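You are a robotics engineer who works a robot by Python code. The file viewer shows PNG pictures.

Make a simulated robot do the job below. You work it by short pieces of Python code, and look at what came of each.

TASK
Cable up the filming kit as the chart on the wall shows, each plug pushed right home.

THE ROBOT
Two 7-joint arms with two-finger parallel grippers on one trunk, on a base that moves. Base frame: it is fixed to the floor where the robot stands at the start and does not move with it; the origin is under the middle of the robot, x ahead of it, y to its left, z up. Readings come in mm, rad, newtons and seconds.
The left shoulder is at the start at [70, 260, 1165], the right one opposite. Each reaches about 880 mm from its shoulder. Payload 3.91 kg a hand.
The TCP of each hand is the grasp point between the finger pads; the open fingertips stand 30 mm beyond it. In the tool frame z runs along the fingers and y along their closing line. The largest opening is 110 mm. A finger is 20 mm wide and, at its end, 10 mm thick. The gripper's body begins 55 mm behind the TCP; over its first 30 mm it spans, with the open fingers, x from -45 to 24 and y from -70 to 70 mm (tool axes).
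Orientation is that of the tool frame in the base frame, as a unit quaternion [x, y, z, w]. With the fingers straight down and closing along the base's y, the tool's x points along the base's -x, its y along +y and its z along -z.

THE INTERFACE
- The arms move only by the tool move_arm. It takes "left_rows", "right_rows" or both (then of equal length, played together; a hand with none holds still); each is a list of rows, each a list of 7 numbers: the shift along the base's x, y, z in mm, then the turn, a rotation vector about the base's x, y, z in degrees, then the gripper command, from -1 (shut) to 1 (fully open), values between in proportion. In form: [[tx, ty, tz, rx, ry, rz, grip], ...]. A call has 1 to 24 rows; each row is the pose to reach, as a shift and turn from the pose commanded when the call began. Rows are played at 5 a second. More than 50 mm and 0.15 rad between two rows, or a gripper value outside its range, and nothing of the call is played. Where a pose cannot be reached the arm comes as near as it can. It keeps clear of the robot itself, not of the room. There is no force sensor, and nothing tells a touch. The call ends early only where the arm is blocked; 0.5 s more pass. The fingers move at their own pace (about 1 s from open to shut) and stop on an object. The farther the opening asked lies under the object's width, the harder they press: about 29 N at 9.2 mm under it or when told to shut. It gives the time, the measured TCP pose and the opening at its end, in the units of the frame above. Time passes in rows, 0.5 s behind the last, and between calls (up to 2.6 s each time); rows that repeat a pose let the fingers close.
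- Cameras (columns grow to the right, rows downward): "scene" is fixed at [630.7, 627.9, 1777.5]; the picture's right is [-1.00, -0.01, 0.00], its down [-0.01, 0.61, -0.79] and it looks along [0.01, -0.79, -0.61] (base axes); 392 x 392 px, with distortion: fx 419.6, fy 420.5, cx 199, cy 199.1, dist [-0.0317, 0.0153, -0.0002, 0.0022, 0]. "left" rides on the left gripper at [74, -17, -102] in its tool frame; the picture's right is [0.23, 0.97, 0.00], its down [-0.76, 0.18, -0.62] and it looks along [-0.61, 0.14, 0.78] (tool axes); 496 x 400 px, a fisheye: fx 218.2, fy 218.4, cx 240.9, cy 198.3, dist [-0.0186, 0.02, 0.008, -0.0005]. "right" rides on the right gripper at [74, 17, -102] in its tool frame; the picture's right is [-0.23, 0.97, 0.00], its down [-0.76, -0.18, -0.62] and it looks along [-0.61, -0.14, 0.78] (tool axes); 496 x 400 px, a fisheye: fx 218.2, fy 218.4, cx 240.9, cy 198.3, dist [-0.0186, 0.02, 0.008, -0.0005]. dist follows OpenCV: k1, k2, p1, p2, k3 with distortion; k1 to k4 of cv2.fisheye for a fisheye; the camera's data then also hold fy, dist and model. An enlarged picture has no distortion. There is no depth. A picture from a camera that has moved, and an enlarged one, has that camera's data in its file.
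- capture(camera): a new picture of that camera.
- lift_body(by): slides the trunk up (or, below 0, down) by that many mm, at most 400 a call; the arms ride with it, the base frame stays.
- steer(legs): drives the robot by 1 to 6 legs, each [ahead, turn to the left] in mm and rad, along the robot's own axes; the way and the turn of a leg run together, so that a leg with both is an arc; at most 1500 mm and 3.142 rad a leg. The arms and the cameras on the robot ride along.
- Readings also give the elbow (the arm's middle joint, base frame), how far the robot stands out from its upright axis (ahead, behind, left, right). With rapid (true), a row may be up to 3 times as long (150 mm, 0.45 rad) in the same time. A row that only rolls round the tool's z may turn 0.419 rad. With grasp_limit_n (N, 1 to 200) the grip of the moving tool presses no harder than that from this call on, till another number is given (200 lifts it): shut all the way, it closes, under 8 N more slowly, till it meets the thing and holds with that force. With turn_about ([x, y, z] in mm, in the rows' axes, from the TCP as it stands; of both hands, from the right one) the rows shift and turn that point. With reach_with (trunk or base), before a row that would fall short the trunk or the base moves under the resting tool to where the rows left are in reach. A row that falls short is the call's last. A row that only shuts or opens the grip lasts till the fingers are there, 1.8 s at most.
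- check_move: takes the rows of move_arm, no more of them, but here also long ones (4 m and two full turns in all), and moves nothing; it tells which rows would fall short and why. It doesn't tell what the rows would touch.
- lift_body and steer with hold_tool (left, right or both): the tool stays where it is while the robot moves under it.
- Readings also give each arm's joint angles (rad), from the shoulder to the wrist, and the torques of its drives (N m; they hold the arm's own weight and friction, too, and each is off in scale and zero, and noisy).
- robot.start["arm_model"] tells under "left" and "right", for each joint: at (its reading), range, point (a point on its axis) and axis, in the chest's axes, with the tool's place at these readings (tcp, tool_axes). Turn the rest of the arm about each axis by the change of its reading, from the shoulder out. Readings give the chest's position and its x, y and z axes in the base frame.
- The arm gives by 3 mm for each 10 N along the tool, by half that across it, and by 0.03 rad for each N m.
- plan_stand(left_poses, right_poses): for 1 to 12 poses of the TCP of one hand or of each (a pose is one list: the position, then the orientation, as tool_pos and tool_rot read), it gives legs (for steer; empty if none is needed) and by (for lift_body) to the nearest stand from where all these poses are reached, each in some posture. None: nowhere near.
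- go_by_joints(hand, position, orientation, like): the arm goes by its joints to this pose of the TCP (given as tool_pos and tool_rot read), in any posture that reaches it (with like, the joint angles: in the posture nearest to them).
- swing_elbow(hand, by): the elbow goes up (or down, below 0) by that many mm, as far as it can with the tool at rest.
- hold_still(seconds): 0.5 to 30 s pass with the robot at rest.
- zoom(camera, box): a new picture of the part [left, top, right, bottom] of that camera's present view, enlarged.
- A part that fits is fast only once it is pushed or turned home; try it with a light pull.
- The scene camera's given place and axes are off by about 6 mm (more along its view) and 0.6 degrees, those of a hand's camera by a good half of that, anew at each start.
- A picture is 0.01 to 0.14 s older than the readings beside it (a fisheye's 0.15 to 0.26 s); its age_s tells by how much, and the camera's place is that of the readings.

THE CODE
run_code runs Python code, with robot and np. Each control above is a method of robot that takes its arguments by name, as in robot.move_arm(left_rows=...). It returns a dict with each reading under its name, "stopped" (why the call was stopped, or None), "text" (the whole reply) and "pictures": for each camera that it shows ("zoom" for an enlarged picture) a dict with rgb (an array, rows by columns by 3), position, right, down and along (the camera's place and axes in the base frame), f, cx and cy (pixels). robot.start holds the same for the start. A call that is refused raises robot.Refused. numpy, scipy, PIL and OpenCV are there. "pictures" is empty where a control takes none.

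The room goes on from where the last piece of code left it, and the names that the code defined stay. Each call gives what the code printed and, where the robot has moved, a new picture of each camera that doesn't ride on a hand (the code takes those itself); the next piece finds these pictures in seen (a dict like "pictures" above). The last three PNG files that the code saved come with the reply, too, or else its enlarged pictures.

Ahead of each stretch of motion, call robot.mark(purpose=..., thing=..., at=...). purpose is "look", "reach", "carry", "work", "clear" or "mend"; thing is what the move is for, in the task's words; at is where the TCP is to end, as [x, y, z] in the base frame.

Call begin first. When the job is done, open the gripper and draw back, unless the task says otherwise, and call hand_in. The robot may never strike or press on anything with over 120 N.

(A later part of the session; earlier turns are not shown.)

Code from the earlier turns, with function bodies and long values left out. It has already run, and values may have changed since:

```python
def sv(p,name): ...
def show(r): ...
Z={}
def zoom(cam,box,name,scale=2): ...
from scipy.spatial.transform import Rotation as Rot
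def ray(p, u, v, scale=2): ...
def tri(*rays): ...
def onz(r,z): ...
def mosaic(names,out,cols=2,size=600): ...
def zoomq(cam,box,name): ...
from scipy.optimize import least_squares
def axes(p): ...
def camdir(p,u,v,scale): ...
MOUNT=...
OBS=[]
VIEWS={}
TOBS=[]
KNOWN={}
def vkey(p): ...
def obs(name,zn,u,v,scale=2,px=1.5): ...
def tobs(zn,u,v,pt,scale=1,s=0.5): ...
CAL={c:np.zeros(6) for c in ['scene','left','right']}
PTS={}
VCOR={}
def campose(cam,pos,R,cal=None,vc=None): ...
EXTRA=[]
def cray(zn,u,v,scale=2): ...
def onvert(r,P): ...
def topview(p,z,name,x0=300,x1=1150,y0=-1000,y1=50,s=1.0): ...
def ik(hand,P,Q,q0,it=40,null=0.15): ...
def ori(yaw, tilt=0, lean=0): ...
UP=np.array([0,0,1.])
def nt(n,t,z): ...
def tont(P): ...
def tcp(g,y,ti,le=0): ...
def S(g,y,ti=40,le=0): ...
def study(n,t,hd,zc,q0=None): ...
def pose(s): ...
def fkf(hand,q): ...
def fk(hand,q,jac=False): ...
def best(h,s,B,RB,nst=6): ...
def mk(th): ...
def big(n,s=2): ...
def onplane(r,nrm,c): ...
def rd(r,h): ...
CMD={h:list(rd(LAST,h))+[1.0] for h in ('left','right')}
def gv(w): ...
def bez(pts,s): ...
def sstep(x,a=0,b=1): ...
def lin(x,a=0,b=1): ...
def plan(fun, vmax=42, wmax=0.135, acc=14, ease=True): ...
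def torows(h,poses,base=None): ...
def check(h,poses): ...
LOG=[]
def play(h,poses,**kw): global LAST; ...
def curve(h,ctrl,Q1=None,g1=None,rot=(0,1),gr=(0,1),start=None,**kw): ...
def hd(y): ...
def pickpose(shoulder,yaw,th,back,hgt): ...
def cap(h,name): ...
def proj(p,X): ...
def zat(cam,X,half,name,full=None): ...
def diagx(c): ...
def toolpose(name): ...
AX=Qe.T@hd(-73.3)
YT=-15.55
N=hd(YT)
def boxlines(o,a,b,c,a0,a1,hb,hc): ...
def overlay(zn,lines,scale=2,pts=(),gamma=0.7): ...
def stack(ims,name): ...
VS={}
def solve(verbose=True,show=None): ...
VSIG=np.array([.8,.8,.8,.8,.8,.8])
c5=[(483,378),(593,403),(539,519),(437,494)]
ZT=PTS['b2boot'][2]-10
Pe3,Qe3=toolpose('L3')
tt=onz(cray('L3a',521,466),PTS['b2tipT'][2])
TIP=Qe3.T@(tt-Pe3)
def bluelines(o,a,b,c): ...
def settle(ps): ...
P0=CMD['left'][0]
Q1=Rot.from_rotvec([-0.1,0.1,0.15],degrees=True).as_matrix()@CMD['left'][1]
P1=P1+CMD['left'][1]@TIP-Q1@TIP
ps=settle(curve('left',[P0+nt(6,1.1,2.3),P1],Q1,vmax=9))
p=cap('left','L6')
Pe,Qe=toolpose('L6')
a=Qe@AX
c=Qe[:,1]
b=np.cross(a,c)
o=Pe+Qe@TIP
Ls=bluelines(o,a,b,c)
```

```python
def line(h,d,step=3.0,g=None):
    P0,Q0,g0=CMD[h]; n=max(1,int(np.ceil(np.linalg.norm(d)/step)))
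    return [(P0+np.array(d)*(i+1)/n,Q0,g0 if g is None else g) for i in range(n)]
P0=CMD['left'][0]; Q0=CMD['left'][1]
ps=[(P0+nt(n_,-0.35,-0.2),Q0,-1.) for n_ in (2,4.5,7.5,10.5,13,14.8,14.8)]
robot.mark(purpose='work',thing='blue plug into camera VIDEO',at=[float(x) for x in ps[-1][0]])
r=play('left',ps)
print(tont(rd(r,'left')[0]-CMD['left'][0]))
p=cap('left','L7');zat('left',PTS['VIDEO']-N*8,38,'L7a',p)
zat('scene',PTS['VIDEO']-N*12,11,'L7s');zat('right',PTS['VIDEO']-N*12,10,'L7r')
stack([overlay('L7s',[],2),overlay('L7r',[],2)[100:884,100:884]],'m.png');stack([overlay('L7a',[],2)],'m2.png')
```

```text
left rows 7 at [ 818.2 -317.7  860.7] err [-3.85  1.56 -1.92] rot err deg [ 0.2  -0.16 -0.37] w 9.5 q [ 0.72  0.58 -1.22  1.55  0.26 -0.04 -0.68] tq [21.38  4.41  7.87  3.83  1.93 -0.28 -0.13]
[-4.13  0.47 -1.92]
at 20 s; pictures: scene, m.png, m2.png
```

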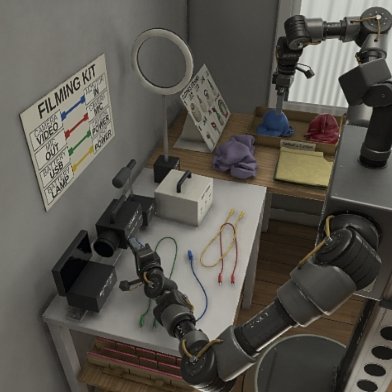

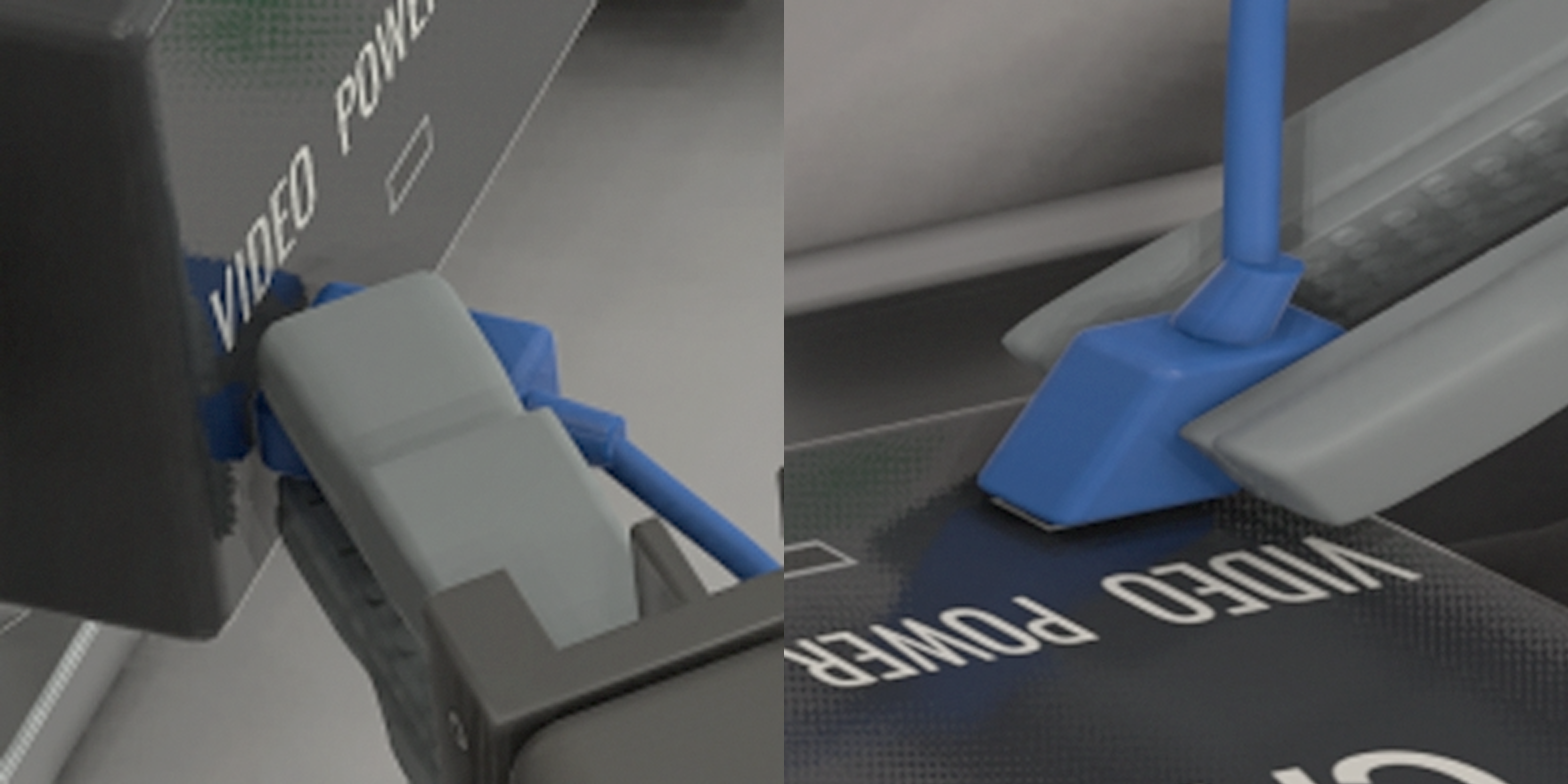

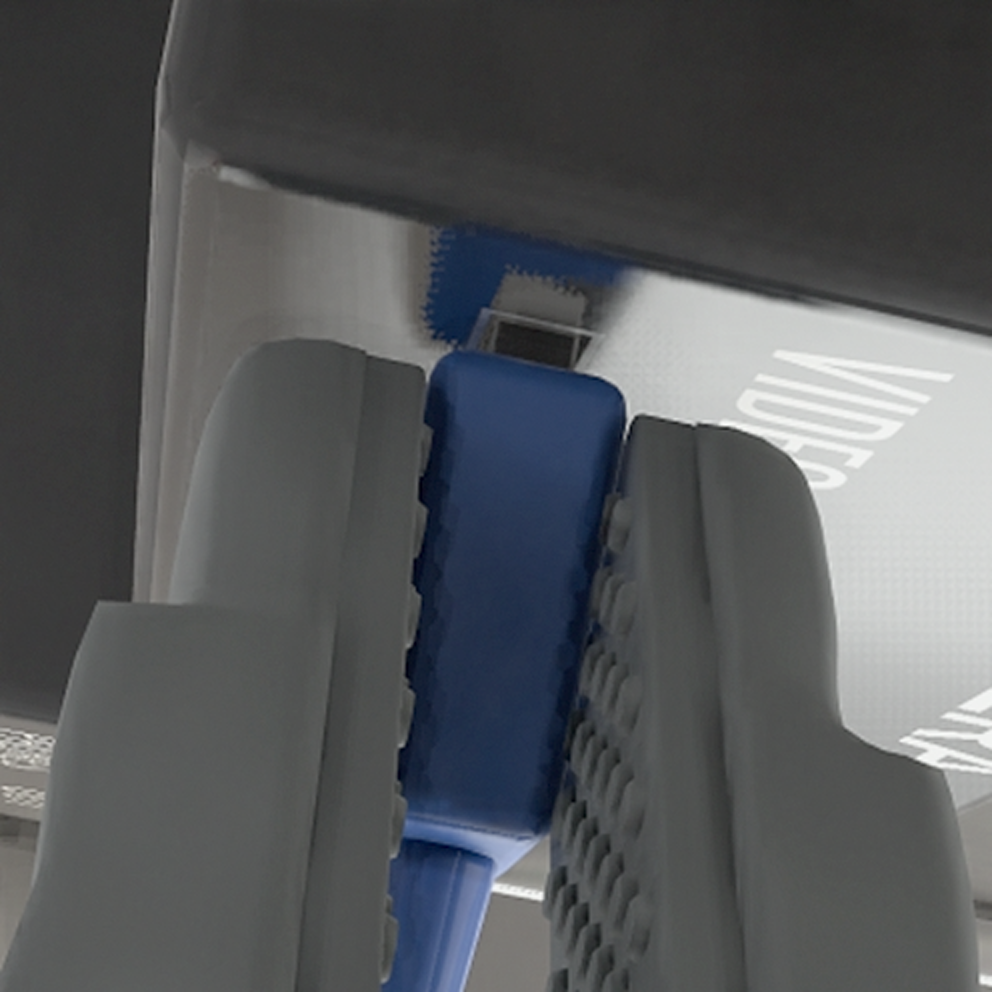

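```python
def force(h,r1,r0):
    q=np.array(r1[h+'_joint angles']); P,Q,J,pt=fkf(h,q); RB=np.array(r1['chest axes']).T
    dt=np.array(r1[h+'_joint torques'])-np.array(r0[h+'_joint torques'])
    P2=P+Q@np.array([0,0,30.]); Jv=np.array([np.cross(J[3:,i]/200,P2-pt[i]) for i in range(7)])/1000
    w=1/np.array([.5,.5,.3,.3,.1,.1,.1])
    return tont(RB@np.linalg.lstsq(Jv*w[:,None],dt*w,rcond=None)[0])
rfree=LOG[-2][2]; print('F',force('left',r,rfree))
ps=line('left',N*2.5,1.3); ps=settle(ps)
r=play('left',ps); print(tont(rd(r,'left')[0]-CMD['left'][0]),'F',force('left',r,rfree))
p=cap('left','L8');zat('left',PTS['VIDEO']-N*8,38,'L8a',Z['L7'])
zat('scene',PTS['VIDEO']-N*12,11,'L8s')
stack([overlay('L8s',[],2),overlay('L8a',[],2)[100:884,100:884]],'m.png')
```

```text
F [14.08 -5.11 -2.15]
left rows 3 at [ 818.7 -317.8  860.6] err [-5.76  2.13 -2.02] rot err deg [ 0.14 -0.26 -0.43] w 9.5 q [ 0.72  0.58 -1.22  1.54  0.26 -0.04 -0.68] tq [22.46  5.08  8.02  2.31  1.82 -0.48 -0.03]
[-6.12  0.51 -2.02] F [16.76 -5.86 -3.25]
at 20 s; pictures: scene, m.png
```

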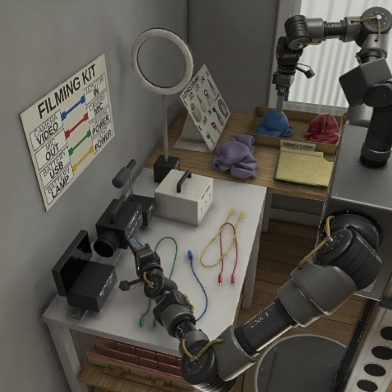

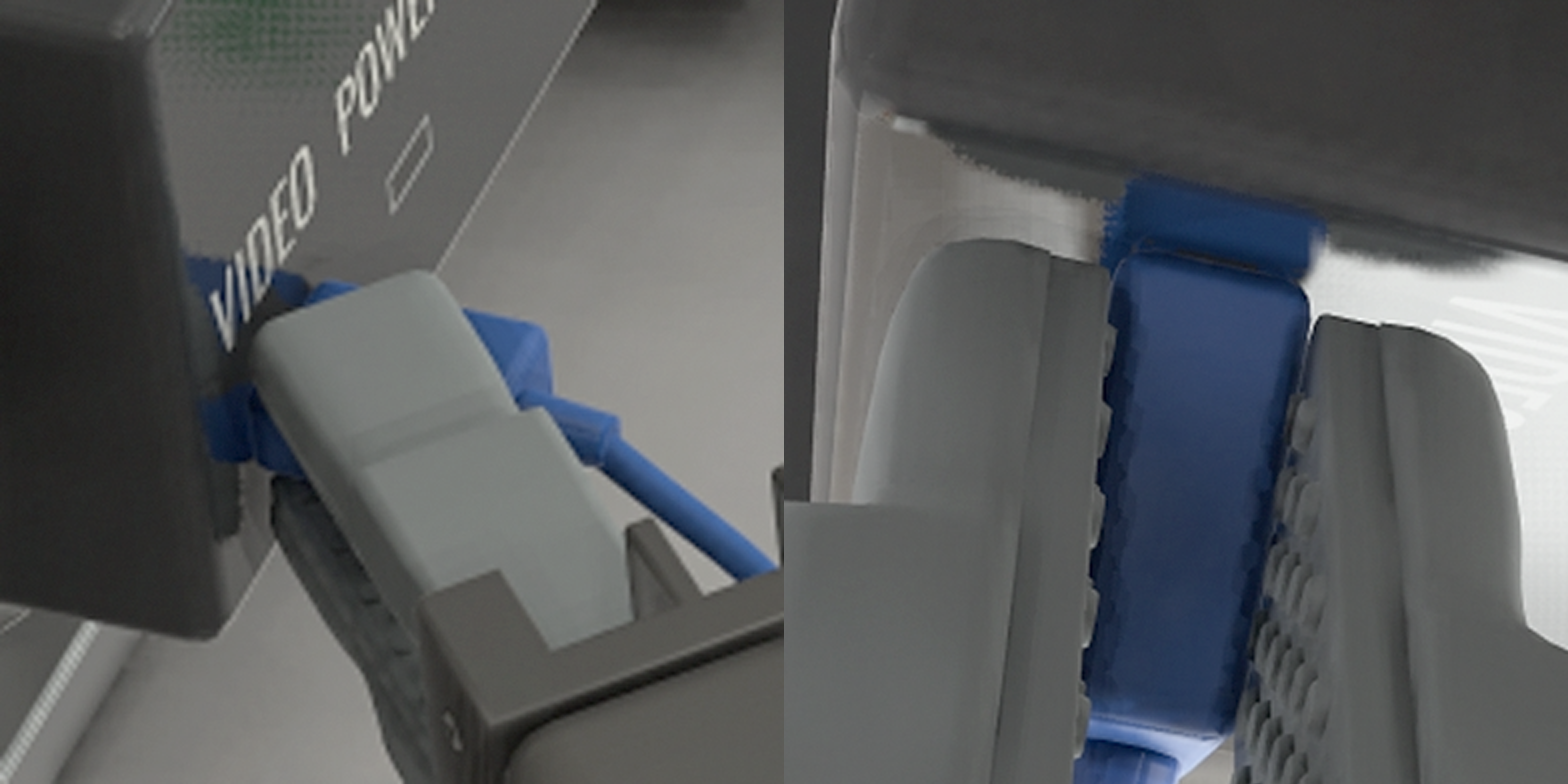

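```python
ps=settle(line('left',-N*7.0,3.5))
robot.mark(purpose='work',thing='light pull on blue plug in camera VIDEO',at=[float(x) for x in ps[-1][0]])
r=play('left',ps); print(tont(rd(r,'left')[0]-CMD['left'][0]),'F',force('left',r,rfree))
p=cap('left','L9');zat('left',PTS['VIDEO']-N*8,38,'L9a',Z['L7'])
zat('scene',PTS['VIDEO']-N*12,11,'L9s')
stack([overlay('L9s',[],2),overlay('L9a',[],2)[100:884,100:884]],'m.png')
```

```text
left rows 4 at [ 818.4 -318.1  860.6] err [ 0.68 -0.04 -2.02] rot err deg [ 0.22 -0.24  0.22] w 9.5 q [ 0.72  0.58 -1.24  1.55  0.28 -0.05 -0.68] tq [17.64  3.66  5.33  7.59  1.15  0.93 -0.15]
[ 0.67  0.14 -2.02] F [ 1.01 -1.6  -0.47]
at 21 s; pictures: scene, m.png
```

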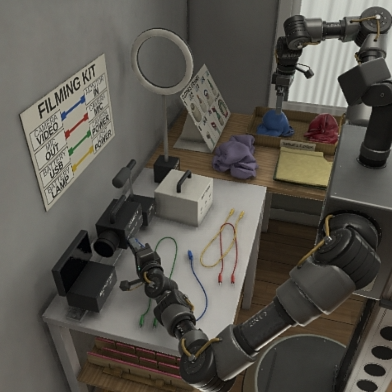

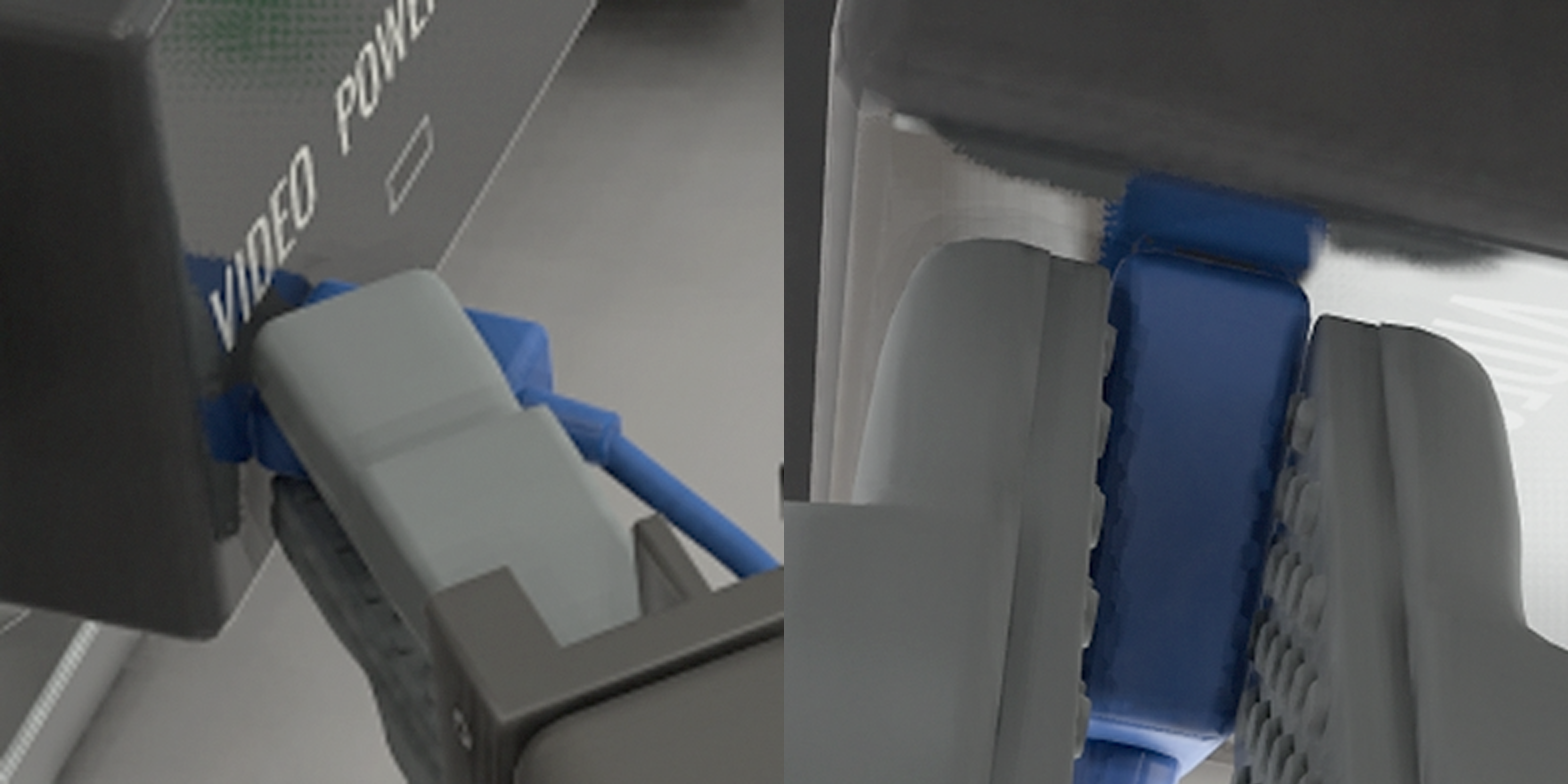

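```python
zoomq('scene',[125,225,235,335],'t1');big('t1')
zoomq('scene',[165,235,215,285],'t2');zat('right',[660,-350,770],24,'t3');stack([overlay('t2',[],2,[PTS['b2tipT'],PTS['b2boot']],1),overlay('t3',[],2,[],1)[100:884,100:884]],'m.png')
```

```text
at 21 s; pictures: t1.png, m.png
```

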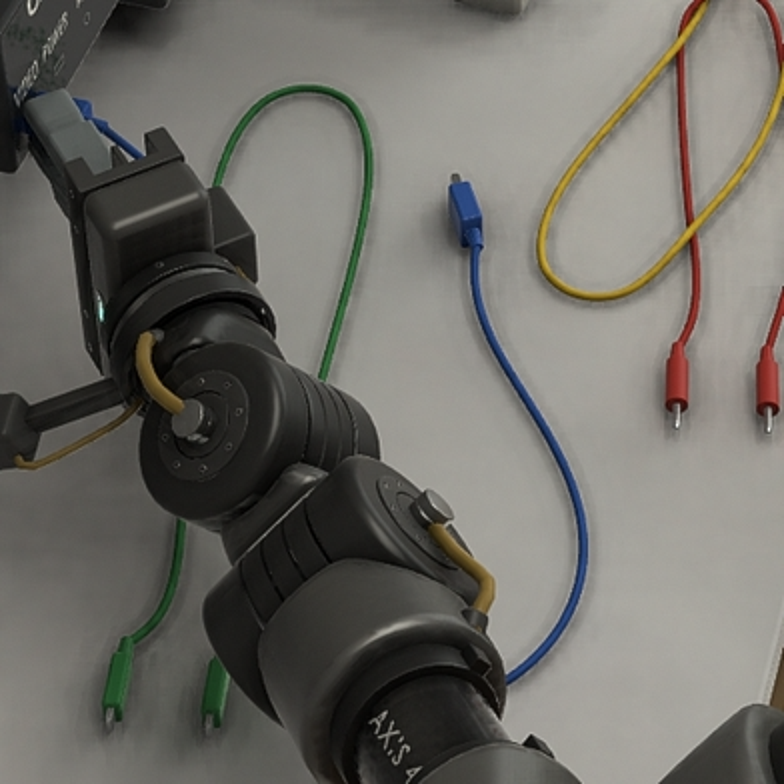

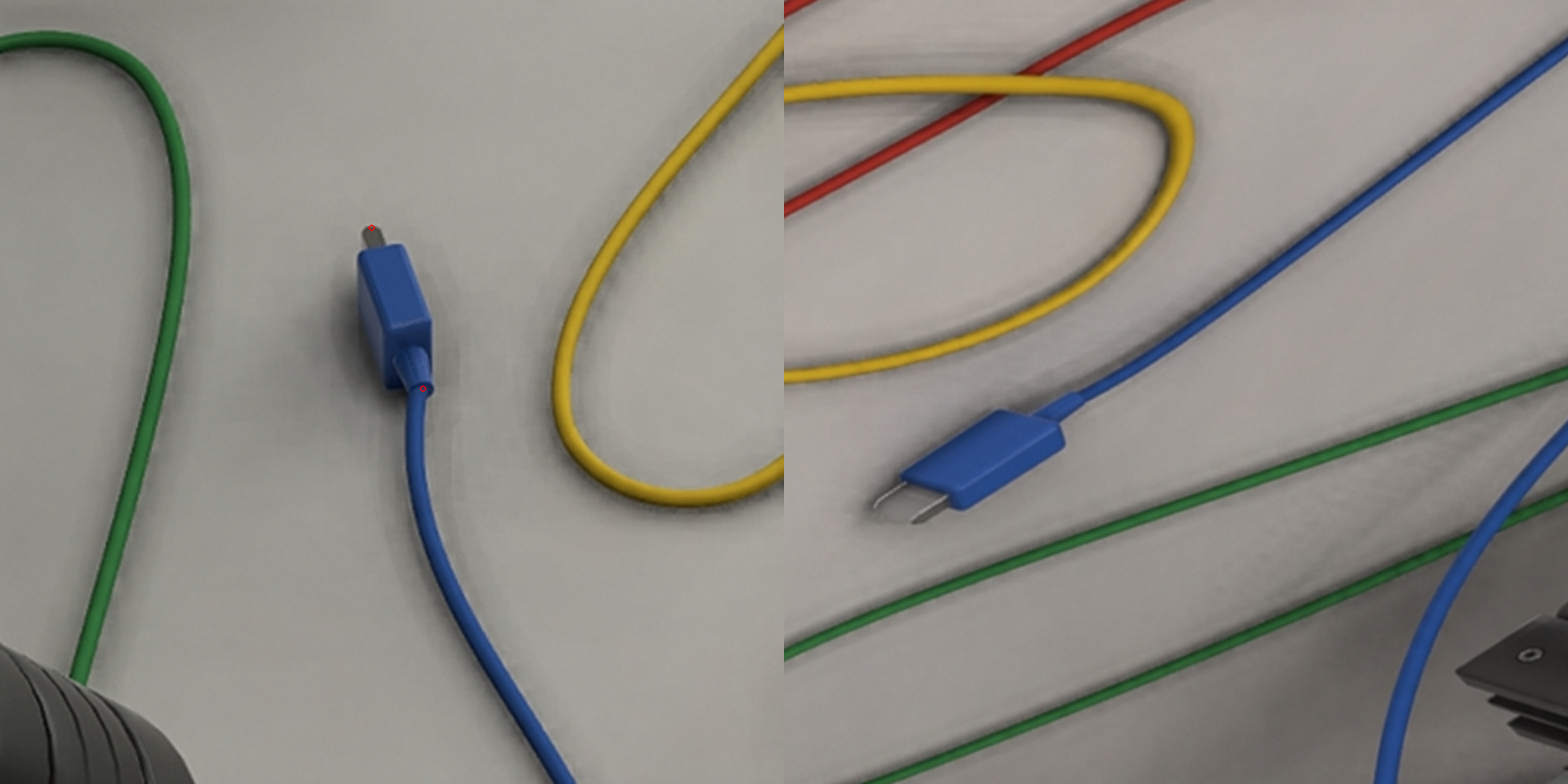

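```python
print('ZT',ZT)
W=np.array([onz(cray('L3b',u,v),ZT+19.3) for u,v in [(427,260),(595,293),(535,712),(357,682)]]); print(W,np.linalg.norm(W-np.roll(W,1,0),axis=1))
C2=W.mean(0); Y2=np.degrees(np.arctan2(*((W[0]+W[1]-W[2]-W[3])[[1,0]]))); print(C2,Y2)
loc=lambda X:np.array([(X-C2)@hd(Y2),(X-C2)@hd(Y2+90),X[2]-ZT])
print('yellow',[loc(onz(cray('L3b',u,v),ZT+2)) for u,v in [(985,630),(900,740),(830,850),(775,980)]])
print('green',[loc(onz(cray('t2',u,v),ZT+2)) for u,v in [(182,220),(165,350),(125,520)]])
print('blue',[loc(onz(cray('t2',u,v),ZT+z)) for u,v,z in [(415,450,6),(430,540,3),(500,680,2)]])
```

```text
ZT 760.1580989097721
[[ 656.33 -387.56  779.46]
 [ 646.56 -390.65  779.46]
 [ 639.68 -366.9   779.46]
 [ 649.77 -363.67  779.46]] [24.77 10.25 24.73 10.59]
[ 648.08 -377.2   779.46] -74.24316218665905
yellow [array([  2.11, -42.17,   2.  ]), array([ -6.24, -37.26,   2.  ]), array([-14.23, -33.47,   2.  ]), array([-23.15, -30.94,   2.  ])]
green [array([48.73, 35.52,  2.  ]), array([10.84, 48.34,  2.  ]), array([-35.27,  67.88,   2.  ])]
blue [array([-36.03,   5.03,   6.  ]), array([-58.98,   7.98,   3.  ]), array([-99.25,   4.06,   2.  ])]
at 21 s; pictures: none, as the robot has not moved
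```

```python
def chain(*segs):
    # segs: (fun, weight); one smooth timing over all of them
    W=np.cumsum([0]+[w for f,w in segs]); W=W/W[-1]
    def fun(s):
        i=min(np.searchsorted(W,s,side='right')-1,len(segs)-1); return segs[i][0]((s-W[i])/(W[i+1]-W[i]))
    return fun
def seg(start,ctrl,Q1=None,g1=None,rot=(0,1),gr=(0,1)):
    P0,Q0,g0=start; Q1=Q0 if Q1 is None else Q1; g1=g0 if g1 is None else g1
    rv=Rot.from_matrix(Q1@Q0.T).as_rotvec(); pts=[P0]+[np.array(c,float) for c in ctrl]
    return lambda s:(bez(pts,s),Rot.from_rotvec(rv*lin(s,*rot)).as_matrix()@Q0,g0+(g1-g0)*lin(s,*gr))
sh2=C2+hd(Y2)*12.5
Pp,Qp=pickpose(sh2,Y2,35,17,12); Lf=hd(Y2+90)
OFF=np.array([0.3,0.5,0.7])  # command minus reached, as seen so far
Ps=Pp+Lf*5.5+OFF
P0,Q0,_=CMD['left']; g=gv(28)
robot.mark(purpose='clear',thing='blue plug in camera VIDEO',at=[float(x) for x in P0-Q0[:,2]*35])
A=P0-Q0[:,2]*30-N*3
f1=seg((P0,Q0,g),[A])
f2=seg((A,Q0,g),[A-Q0[:,2]*25+UP*25,nt(760,-130,930),Ps+UP*70,Ps],Qp,rot=(0.05,0.85))
ps=[(P0,Q0,g)]+plan(chain((f1,1),(f2,6)))
for P,Q,g_ in ps:
    cam=P+Q@np.array([74,-17,-102]); lo=min((P+Q@np.array([x,y,z]))[2] for x in(-45,24) for y in(-57,57) for z in(-55,-85))
    print(tont(P+Q@[0,0,30]),tont(cam),round(lo))
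print(len(ps),check('left',ps))
```

```text
[ 894.32 -108.36  862.64] [852.91  37.16 845.38] 806
[881.76 -97.41 862.63] [840.35  48.11 845.37] 805
[863.86 -85.34 869.07] [825.14  61.29 855.33] 812
[855.61 -88.03 873.76] [826.97  61.53 874.16] 816
[846.08 -93.08 877.97] [826.95  57.23 893.17] 822
[835.62 -99.96 881.35] [825.26  48.89 911.76] 828
[ 824.55 -108.19  883.62] [822.06  37.04 929.36] 834
[ 813.2  -117.32  884.53] [817.53  22.17 945.46] 841
[ 801.82 -126.93  883.89] [811.81   4.82 959.59] 847
[ 790.7  -136.65  881.56] [805.08 -14.51 971.35] 852
[ 780.07 -146.15  877.45] [797.5  -35.31 980.41] 857
[ 770.13 -155.1   871.53] [789.21 -57.06 986.47] 861
[ 761.09 -163.25  863.79] [780.39 -79.27 989.34] 864
[ 753.11 -170.37  854.31] [ 771.2  -101.46  988.89] 865
[ 746.34 -176.25  843.17] [ 761.81 -123.15  985.05] 865
[ 740.89 -180.74  830.52] [ 752.37 -143.91  977.84] 864
[ 736.86 -183.85  816.73] [ 743.54 -162.12  967.3 ] 861
[ 732.74 -188.79  791.58] [ 739.42 -167.06  942.15] 835
[ 732.25 -189.38  778.59] [ 738.93 -167.65  929.17] 822
19 every row is in reach
at 21 s; pictures: scene
```

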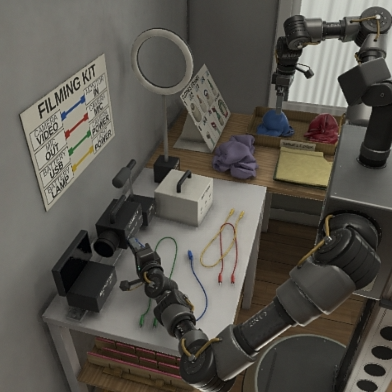

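```python
r=play('left',ps[:3])
robot.mark(purpose='reach',thing='second blue plug',at=[float(x) for x in Ps])
r=play('left',curve('left',[CMD['left'][0]-Q0[:,2]*8+UP*12-N*15,nt(760,-130,930),Ps+UP*70,Ps],Qp,rot=(0.0,0.85))) if False else play('left',settle(ps[3:]))
p=cap('left','M1'); sv(p,'l.png'); zoomq('left',[200,110,280,190],'M1a');big('M1a')
```

```text
left rows 3 at [ 793.4 -287.6  868.5] err [-1.59 -0.13 -0.88] rot err deg [0.37 0.   0.12] w 27.7 q [ 0.69  0.68 -1.24  1.69  0.28 -0.08 -0.71] tq [17.56  5.16  5.76  6.74  1.24  0.94 -0.04]
left rows 17 at [ 648.6 -362.9  802.9] err [-1.41 -0.71 -0.27] rot err deg [ 0.04 -0.18  0.15] w 27.7 q [ 1.32  0.36 -1.74  1.83 -0.76 -0.54 -1.3 ] tq [21.33 -0.19  6.55  2.96  0.85 -0.07  0.  ]
at 26 s; pictures: scene, l.png, M1a.png
```

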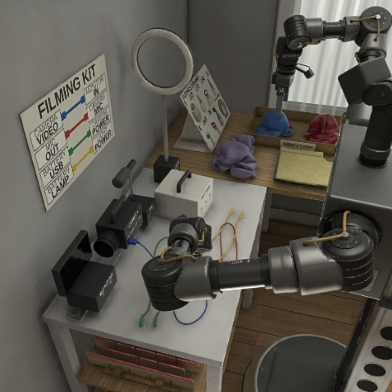

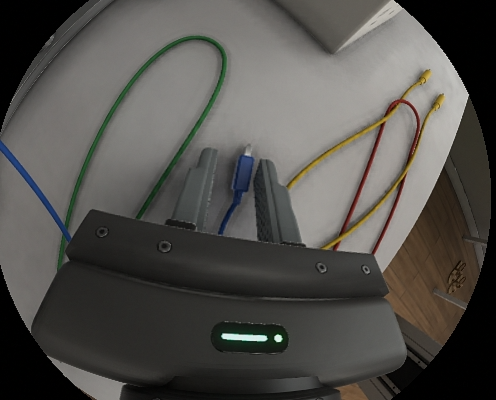

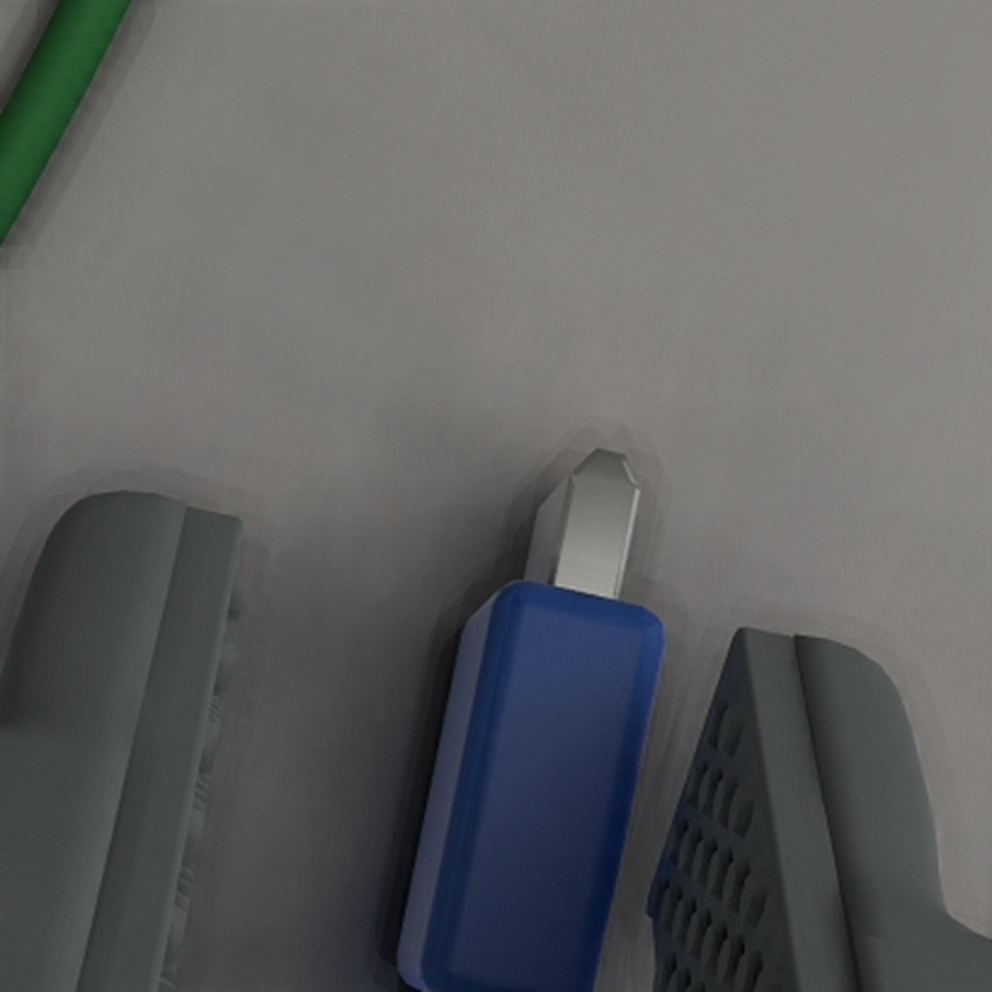

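```python
obs('b2tipT','M1a',612,451,2,3)
P0,Q0,g=CMD['left']
ps=settle([(P0+Lf*a+UP*b,Q0,g) for a,b in [(3.3,1.3),(7,3.8),(11,5.5),(16,5.8),(19.5,5.8)]])
robot.mark(purpose='work',thing='tip second blue plug flat',at=[float(x) for x in ps[-1][0]])
r=play('left',ps)
p=cap('left','M2'); sv(p,'l.png'); zoomq('left',[205,115,295,205],'M2a');big('M2a')
```

```text
left rows 6 at [ 669.3 -358.   808.5] err [ 0.52 -1.1  -0.47] rot err deg [ 0.04 -0.18  0.15] w 27.7 q [ 1.33  0.38 -1.73  1.8  -0.76 -0.49 -1.34] tq [22.01 -0.61  6.8   2.41  0.94  0.1  -0.12]
at 28 s; pictures: scene, l.png, M2a.png
```

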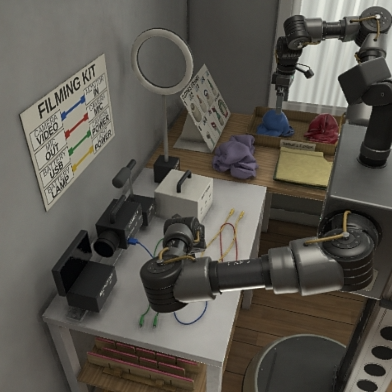

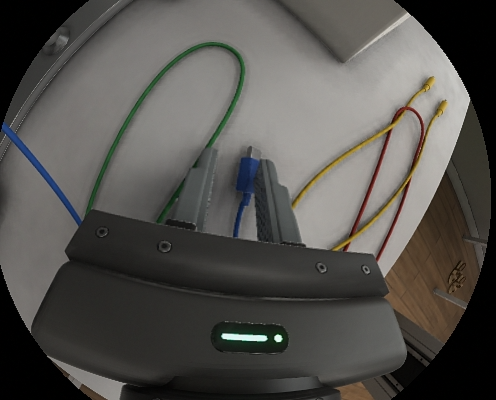

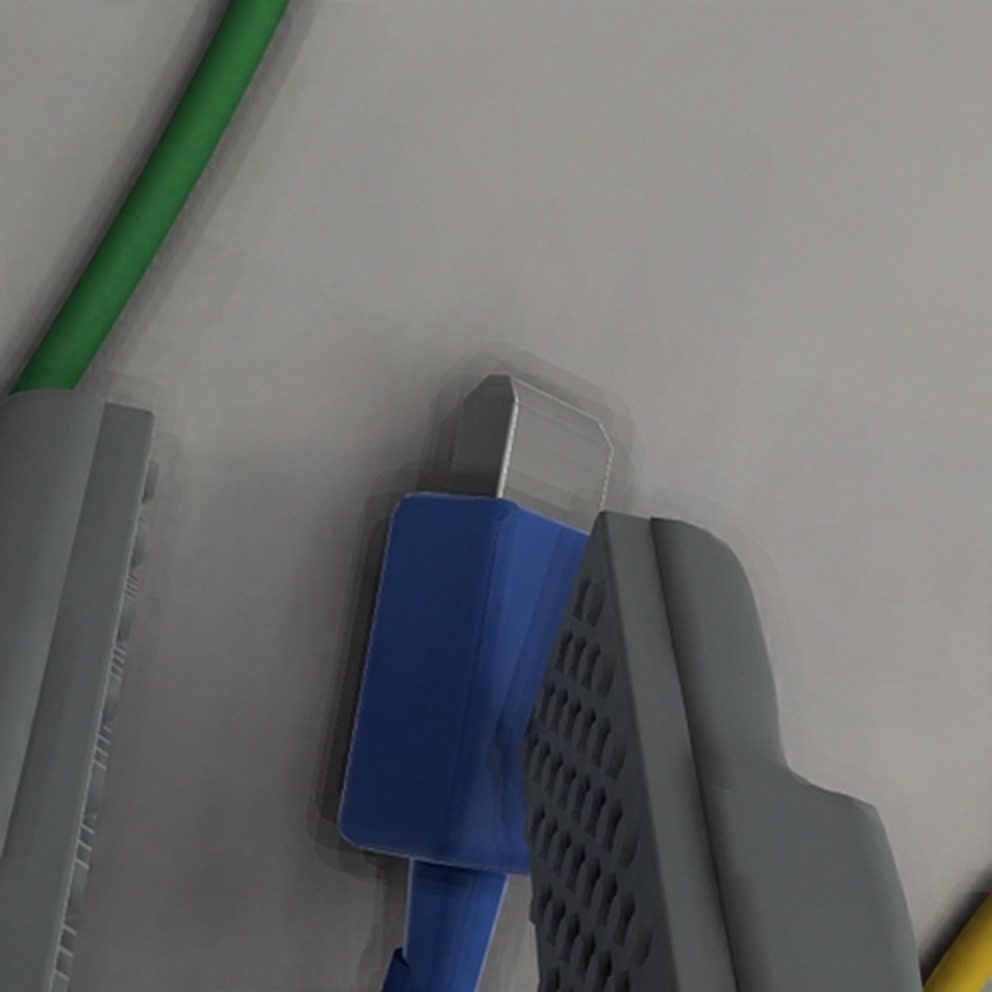

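```python
r=robot.hold_still(seconds=0.5); LAST=r
p=cap('left','M3'); zoomq('left',[205,115,295,205],'M3a');big('M3a')
zat('right',[665,-372,770],10,'M3r');big('M3r')
```

```text
at 28 s; pictures: scene, M3a.png, M3r.png
```

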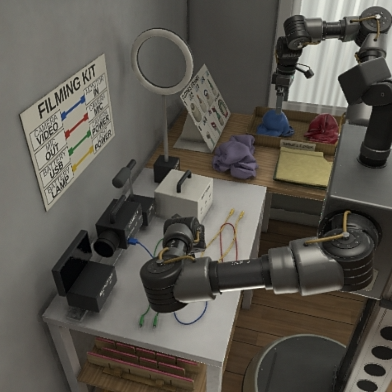

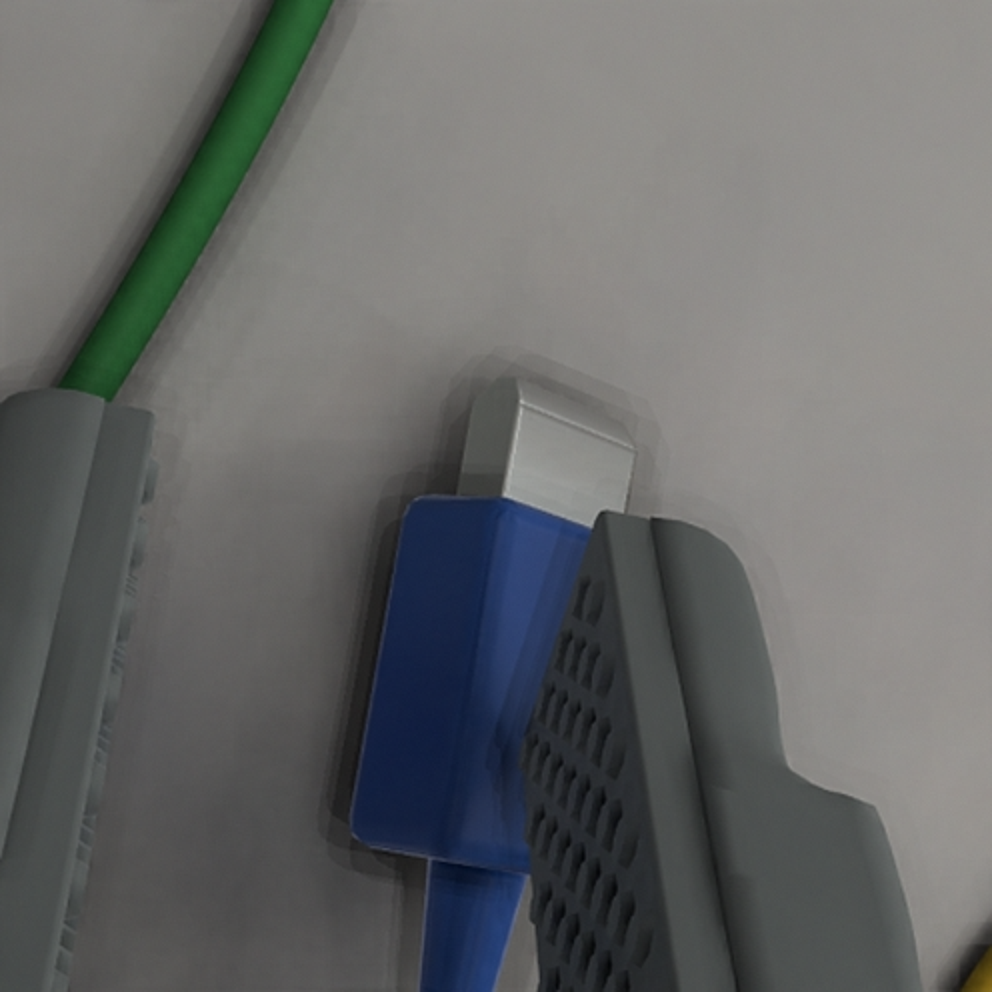

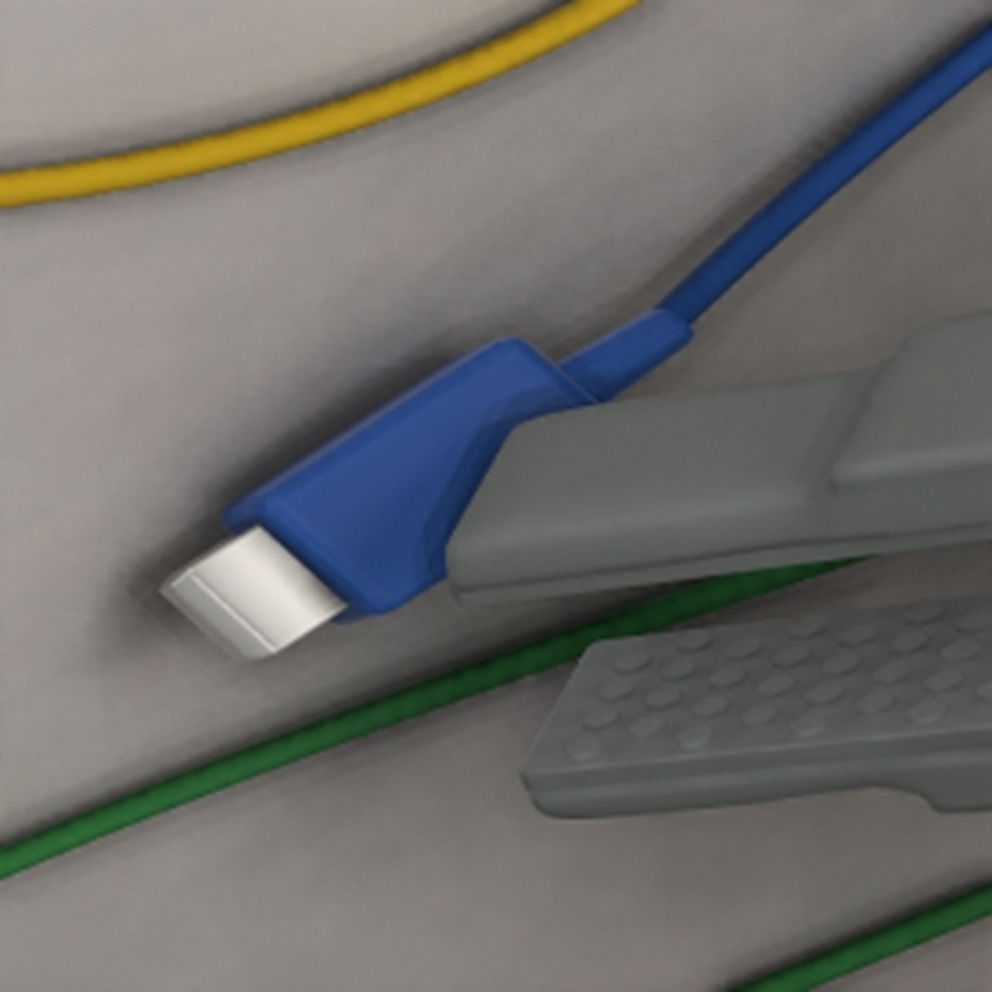

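```python
print(rd(LAST,'left')[0]-CMD['left'][0])
P0,Q0,g=CMD['left']
ps=[(P0+Lf*a+UP*b,Q0,g) for a,b in [(4,-2),(7,-5),(7.5,-6.8),(4,-6.3),(-3,-5.5),(-9,-5),(-9,-5),(-9,-5)]]
robot.mark(purpose='work',thing='tip second blue plug flat',at=[float(x) for x in ps[-1][0]])
r=play('left',ps)
p=cap('left','M4'); zoomq('left',[195,115,285,205],'M4a');big('M4a')
zat('right',[665,-372,770],10,'M4r');big('M4r',1)
```

```text
[ 0.32 -1.1  -0.27]
left rows 8 at [ 660.  -360.1  804.6] err [-0.11 -0.76  0.63] rot err deg [ 0.04 -0.18  0.15] w 27.7 q [ 1.32  0.38 -1.74  1.82 -0.76 -0.52 -1.33] tq [22.14 -1.32  6.54  2.28  0.84  0.08 -0.07]
at 30 s; pictures: scene, M4a.png, M4r.png
```

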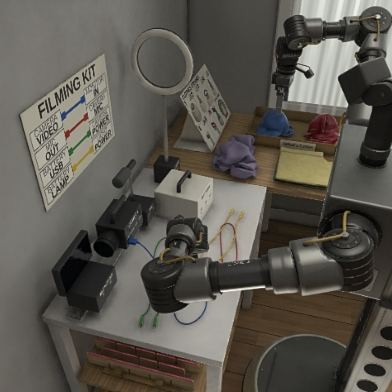

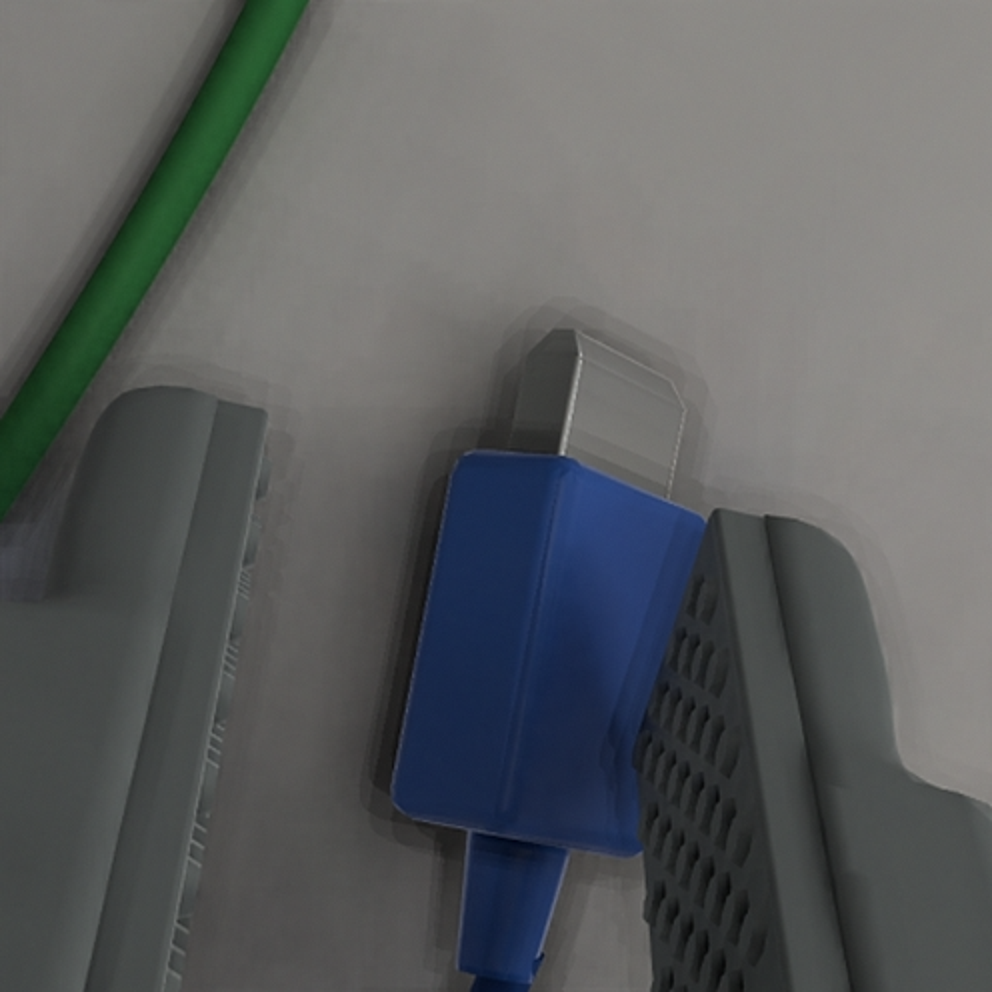

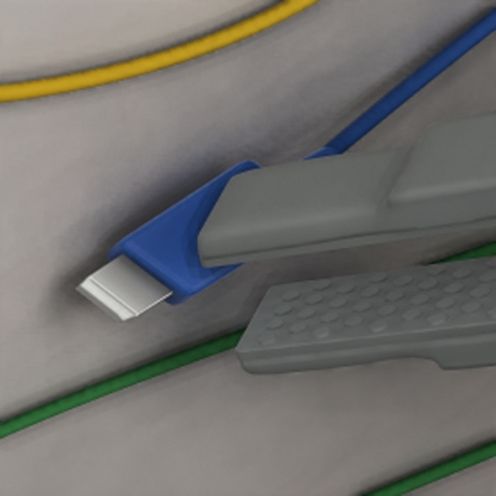

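```python
P0,Q0,g=CMD['left']
ps=[(P0+Lf*a+UP*b,Q0,g) for a,b in [(-8,0),(-18,0),(-24,0.7),(-28.5,3.2),(-32,4.5),(-35,4.5),(-35,4.5),(-35,4.5)]]
robot.mark(purpose='mend',thing='tip second blue plug flat',at=[float(x) for x in ps[-1][0]])
r=play('left',ps)
p=cap('left','M5'); zoomq('left',[195,115,285,205],'M5a');big('M5a')
zat('right',[640,-378,770],12,'M5r');big('M5r',1)
```

```text
left rows 8 at [ 626.6 -369.1  806.8] err [ 0.17 -0.25 -1.67] rot err deg [ 0.04 -0.18  0.15] w 27.7 q [ 1.32  0.33 -1.74  1.89 -0.81 -0.6  -1.23] tq [20.3  -1.79  6.17  3.21  0.87 -0.1  -0.03]
at 32 s; pictures: scene, M5a.png, M5r.png
```

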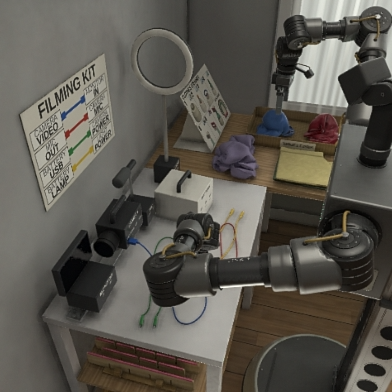

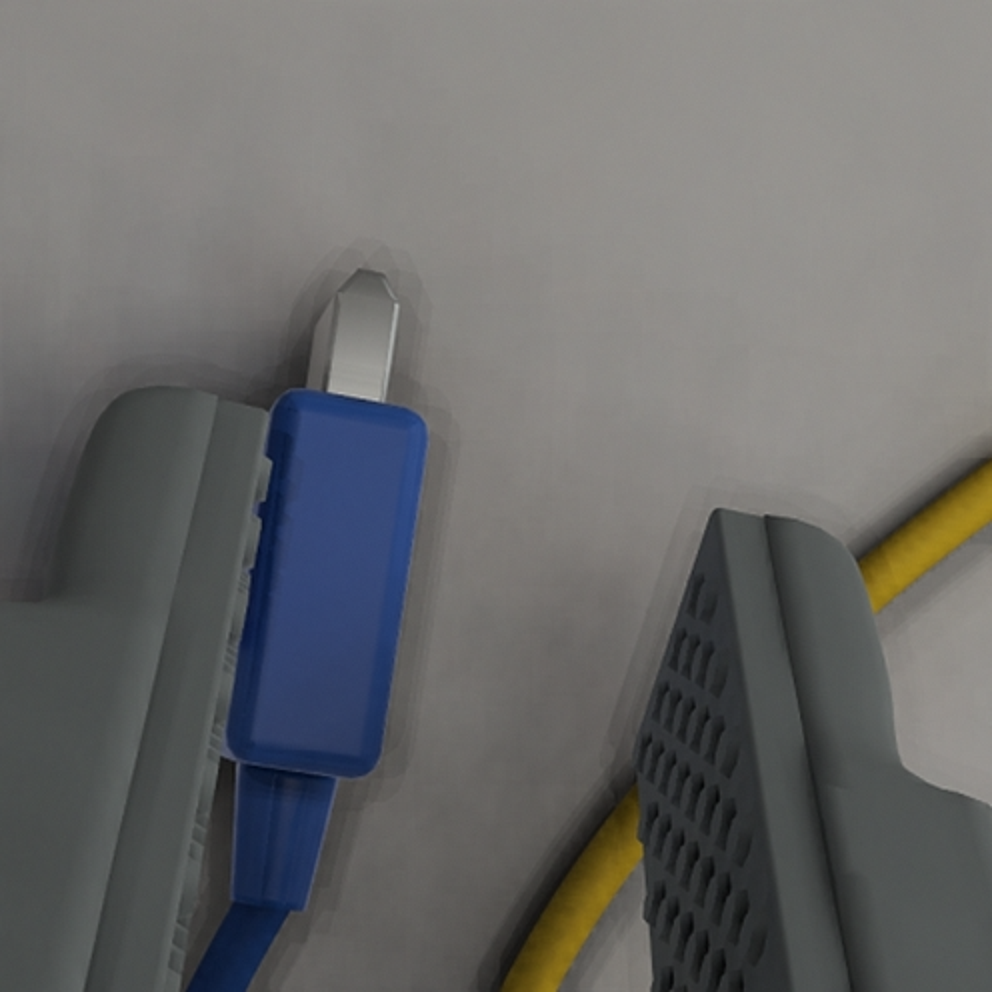

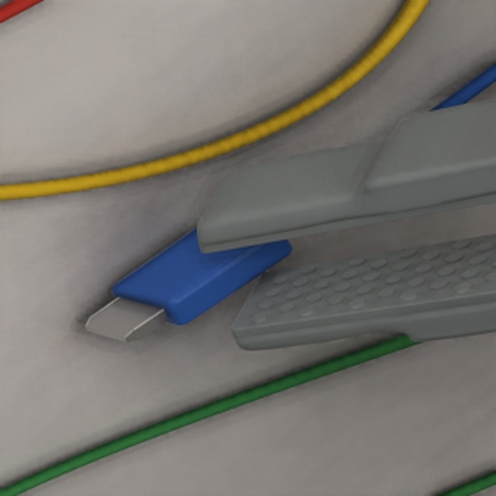

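```python
zoomq('scene',[40,290,110,360],'e1');big('e1')
print('monIN',tont(PTS['monIN']),'ZT',ZT)
B=np.array(LAST['chest position']);RB=np.array(LAST['chest axes']).T
for dz in (0,-100,-200):
  for th in (0,10):
    Q=ori(YT,th,90); P=PTS['monIN']-N*12-Q@np.array([0,0,32.])
    o=best('left',(P,YT,th,90),B+UP*dz,RB); print(dz,th,[('%.2f'%a[0],a[1],tont(RB@a[2]+B+UP*dz)) for a in o[:1]])
zoomq('left',[150,20,420,290],'e2');big('e2',1)
```

```text
monIN [904.3   85.7  811.34] ZT 760.1580989097721
0 0 []
0 10 [('0.45', array([ 0.95,  0.56, -1.41,  0.48,  0.02,  1.44, -0.54]), array([590.95, 268.41, 974.03]))]
-100 0 [('0.51', array([ 1.15,  0.66, -1.52,  0.66, -0.08,  1.5 , -0.47]), array([608.04, 298.56, 937.15]))]
-100 10 [('0.85', array([ 1.02,  0.77, -1.16,  0.9 , -0.59,  1.16, -0.86]), array([576.85, 335.73, 925.82]))]
-200 0 [('0.66', array([ 1.29,  0.8 , -1.46,  0.94, -0.28,  1.35, -0.48]), array([596.23, 342.95, 892.04]))]
-200 10 [('0.96', array([ 1.17,  0.92, -1.28,  1.19, -0.25,  1.05, -0.43]), array([560.05, 377.88, 875.1 ]))]
at 32 s; pictures: e1.png, e2.png
```

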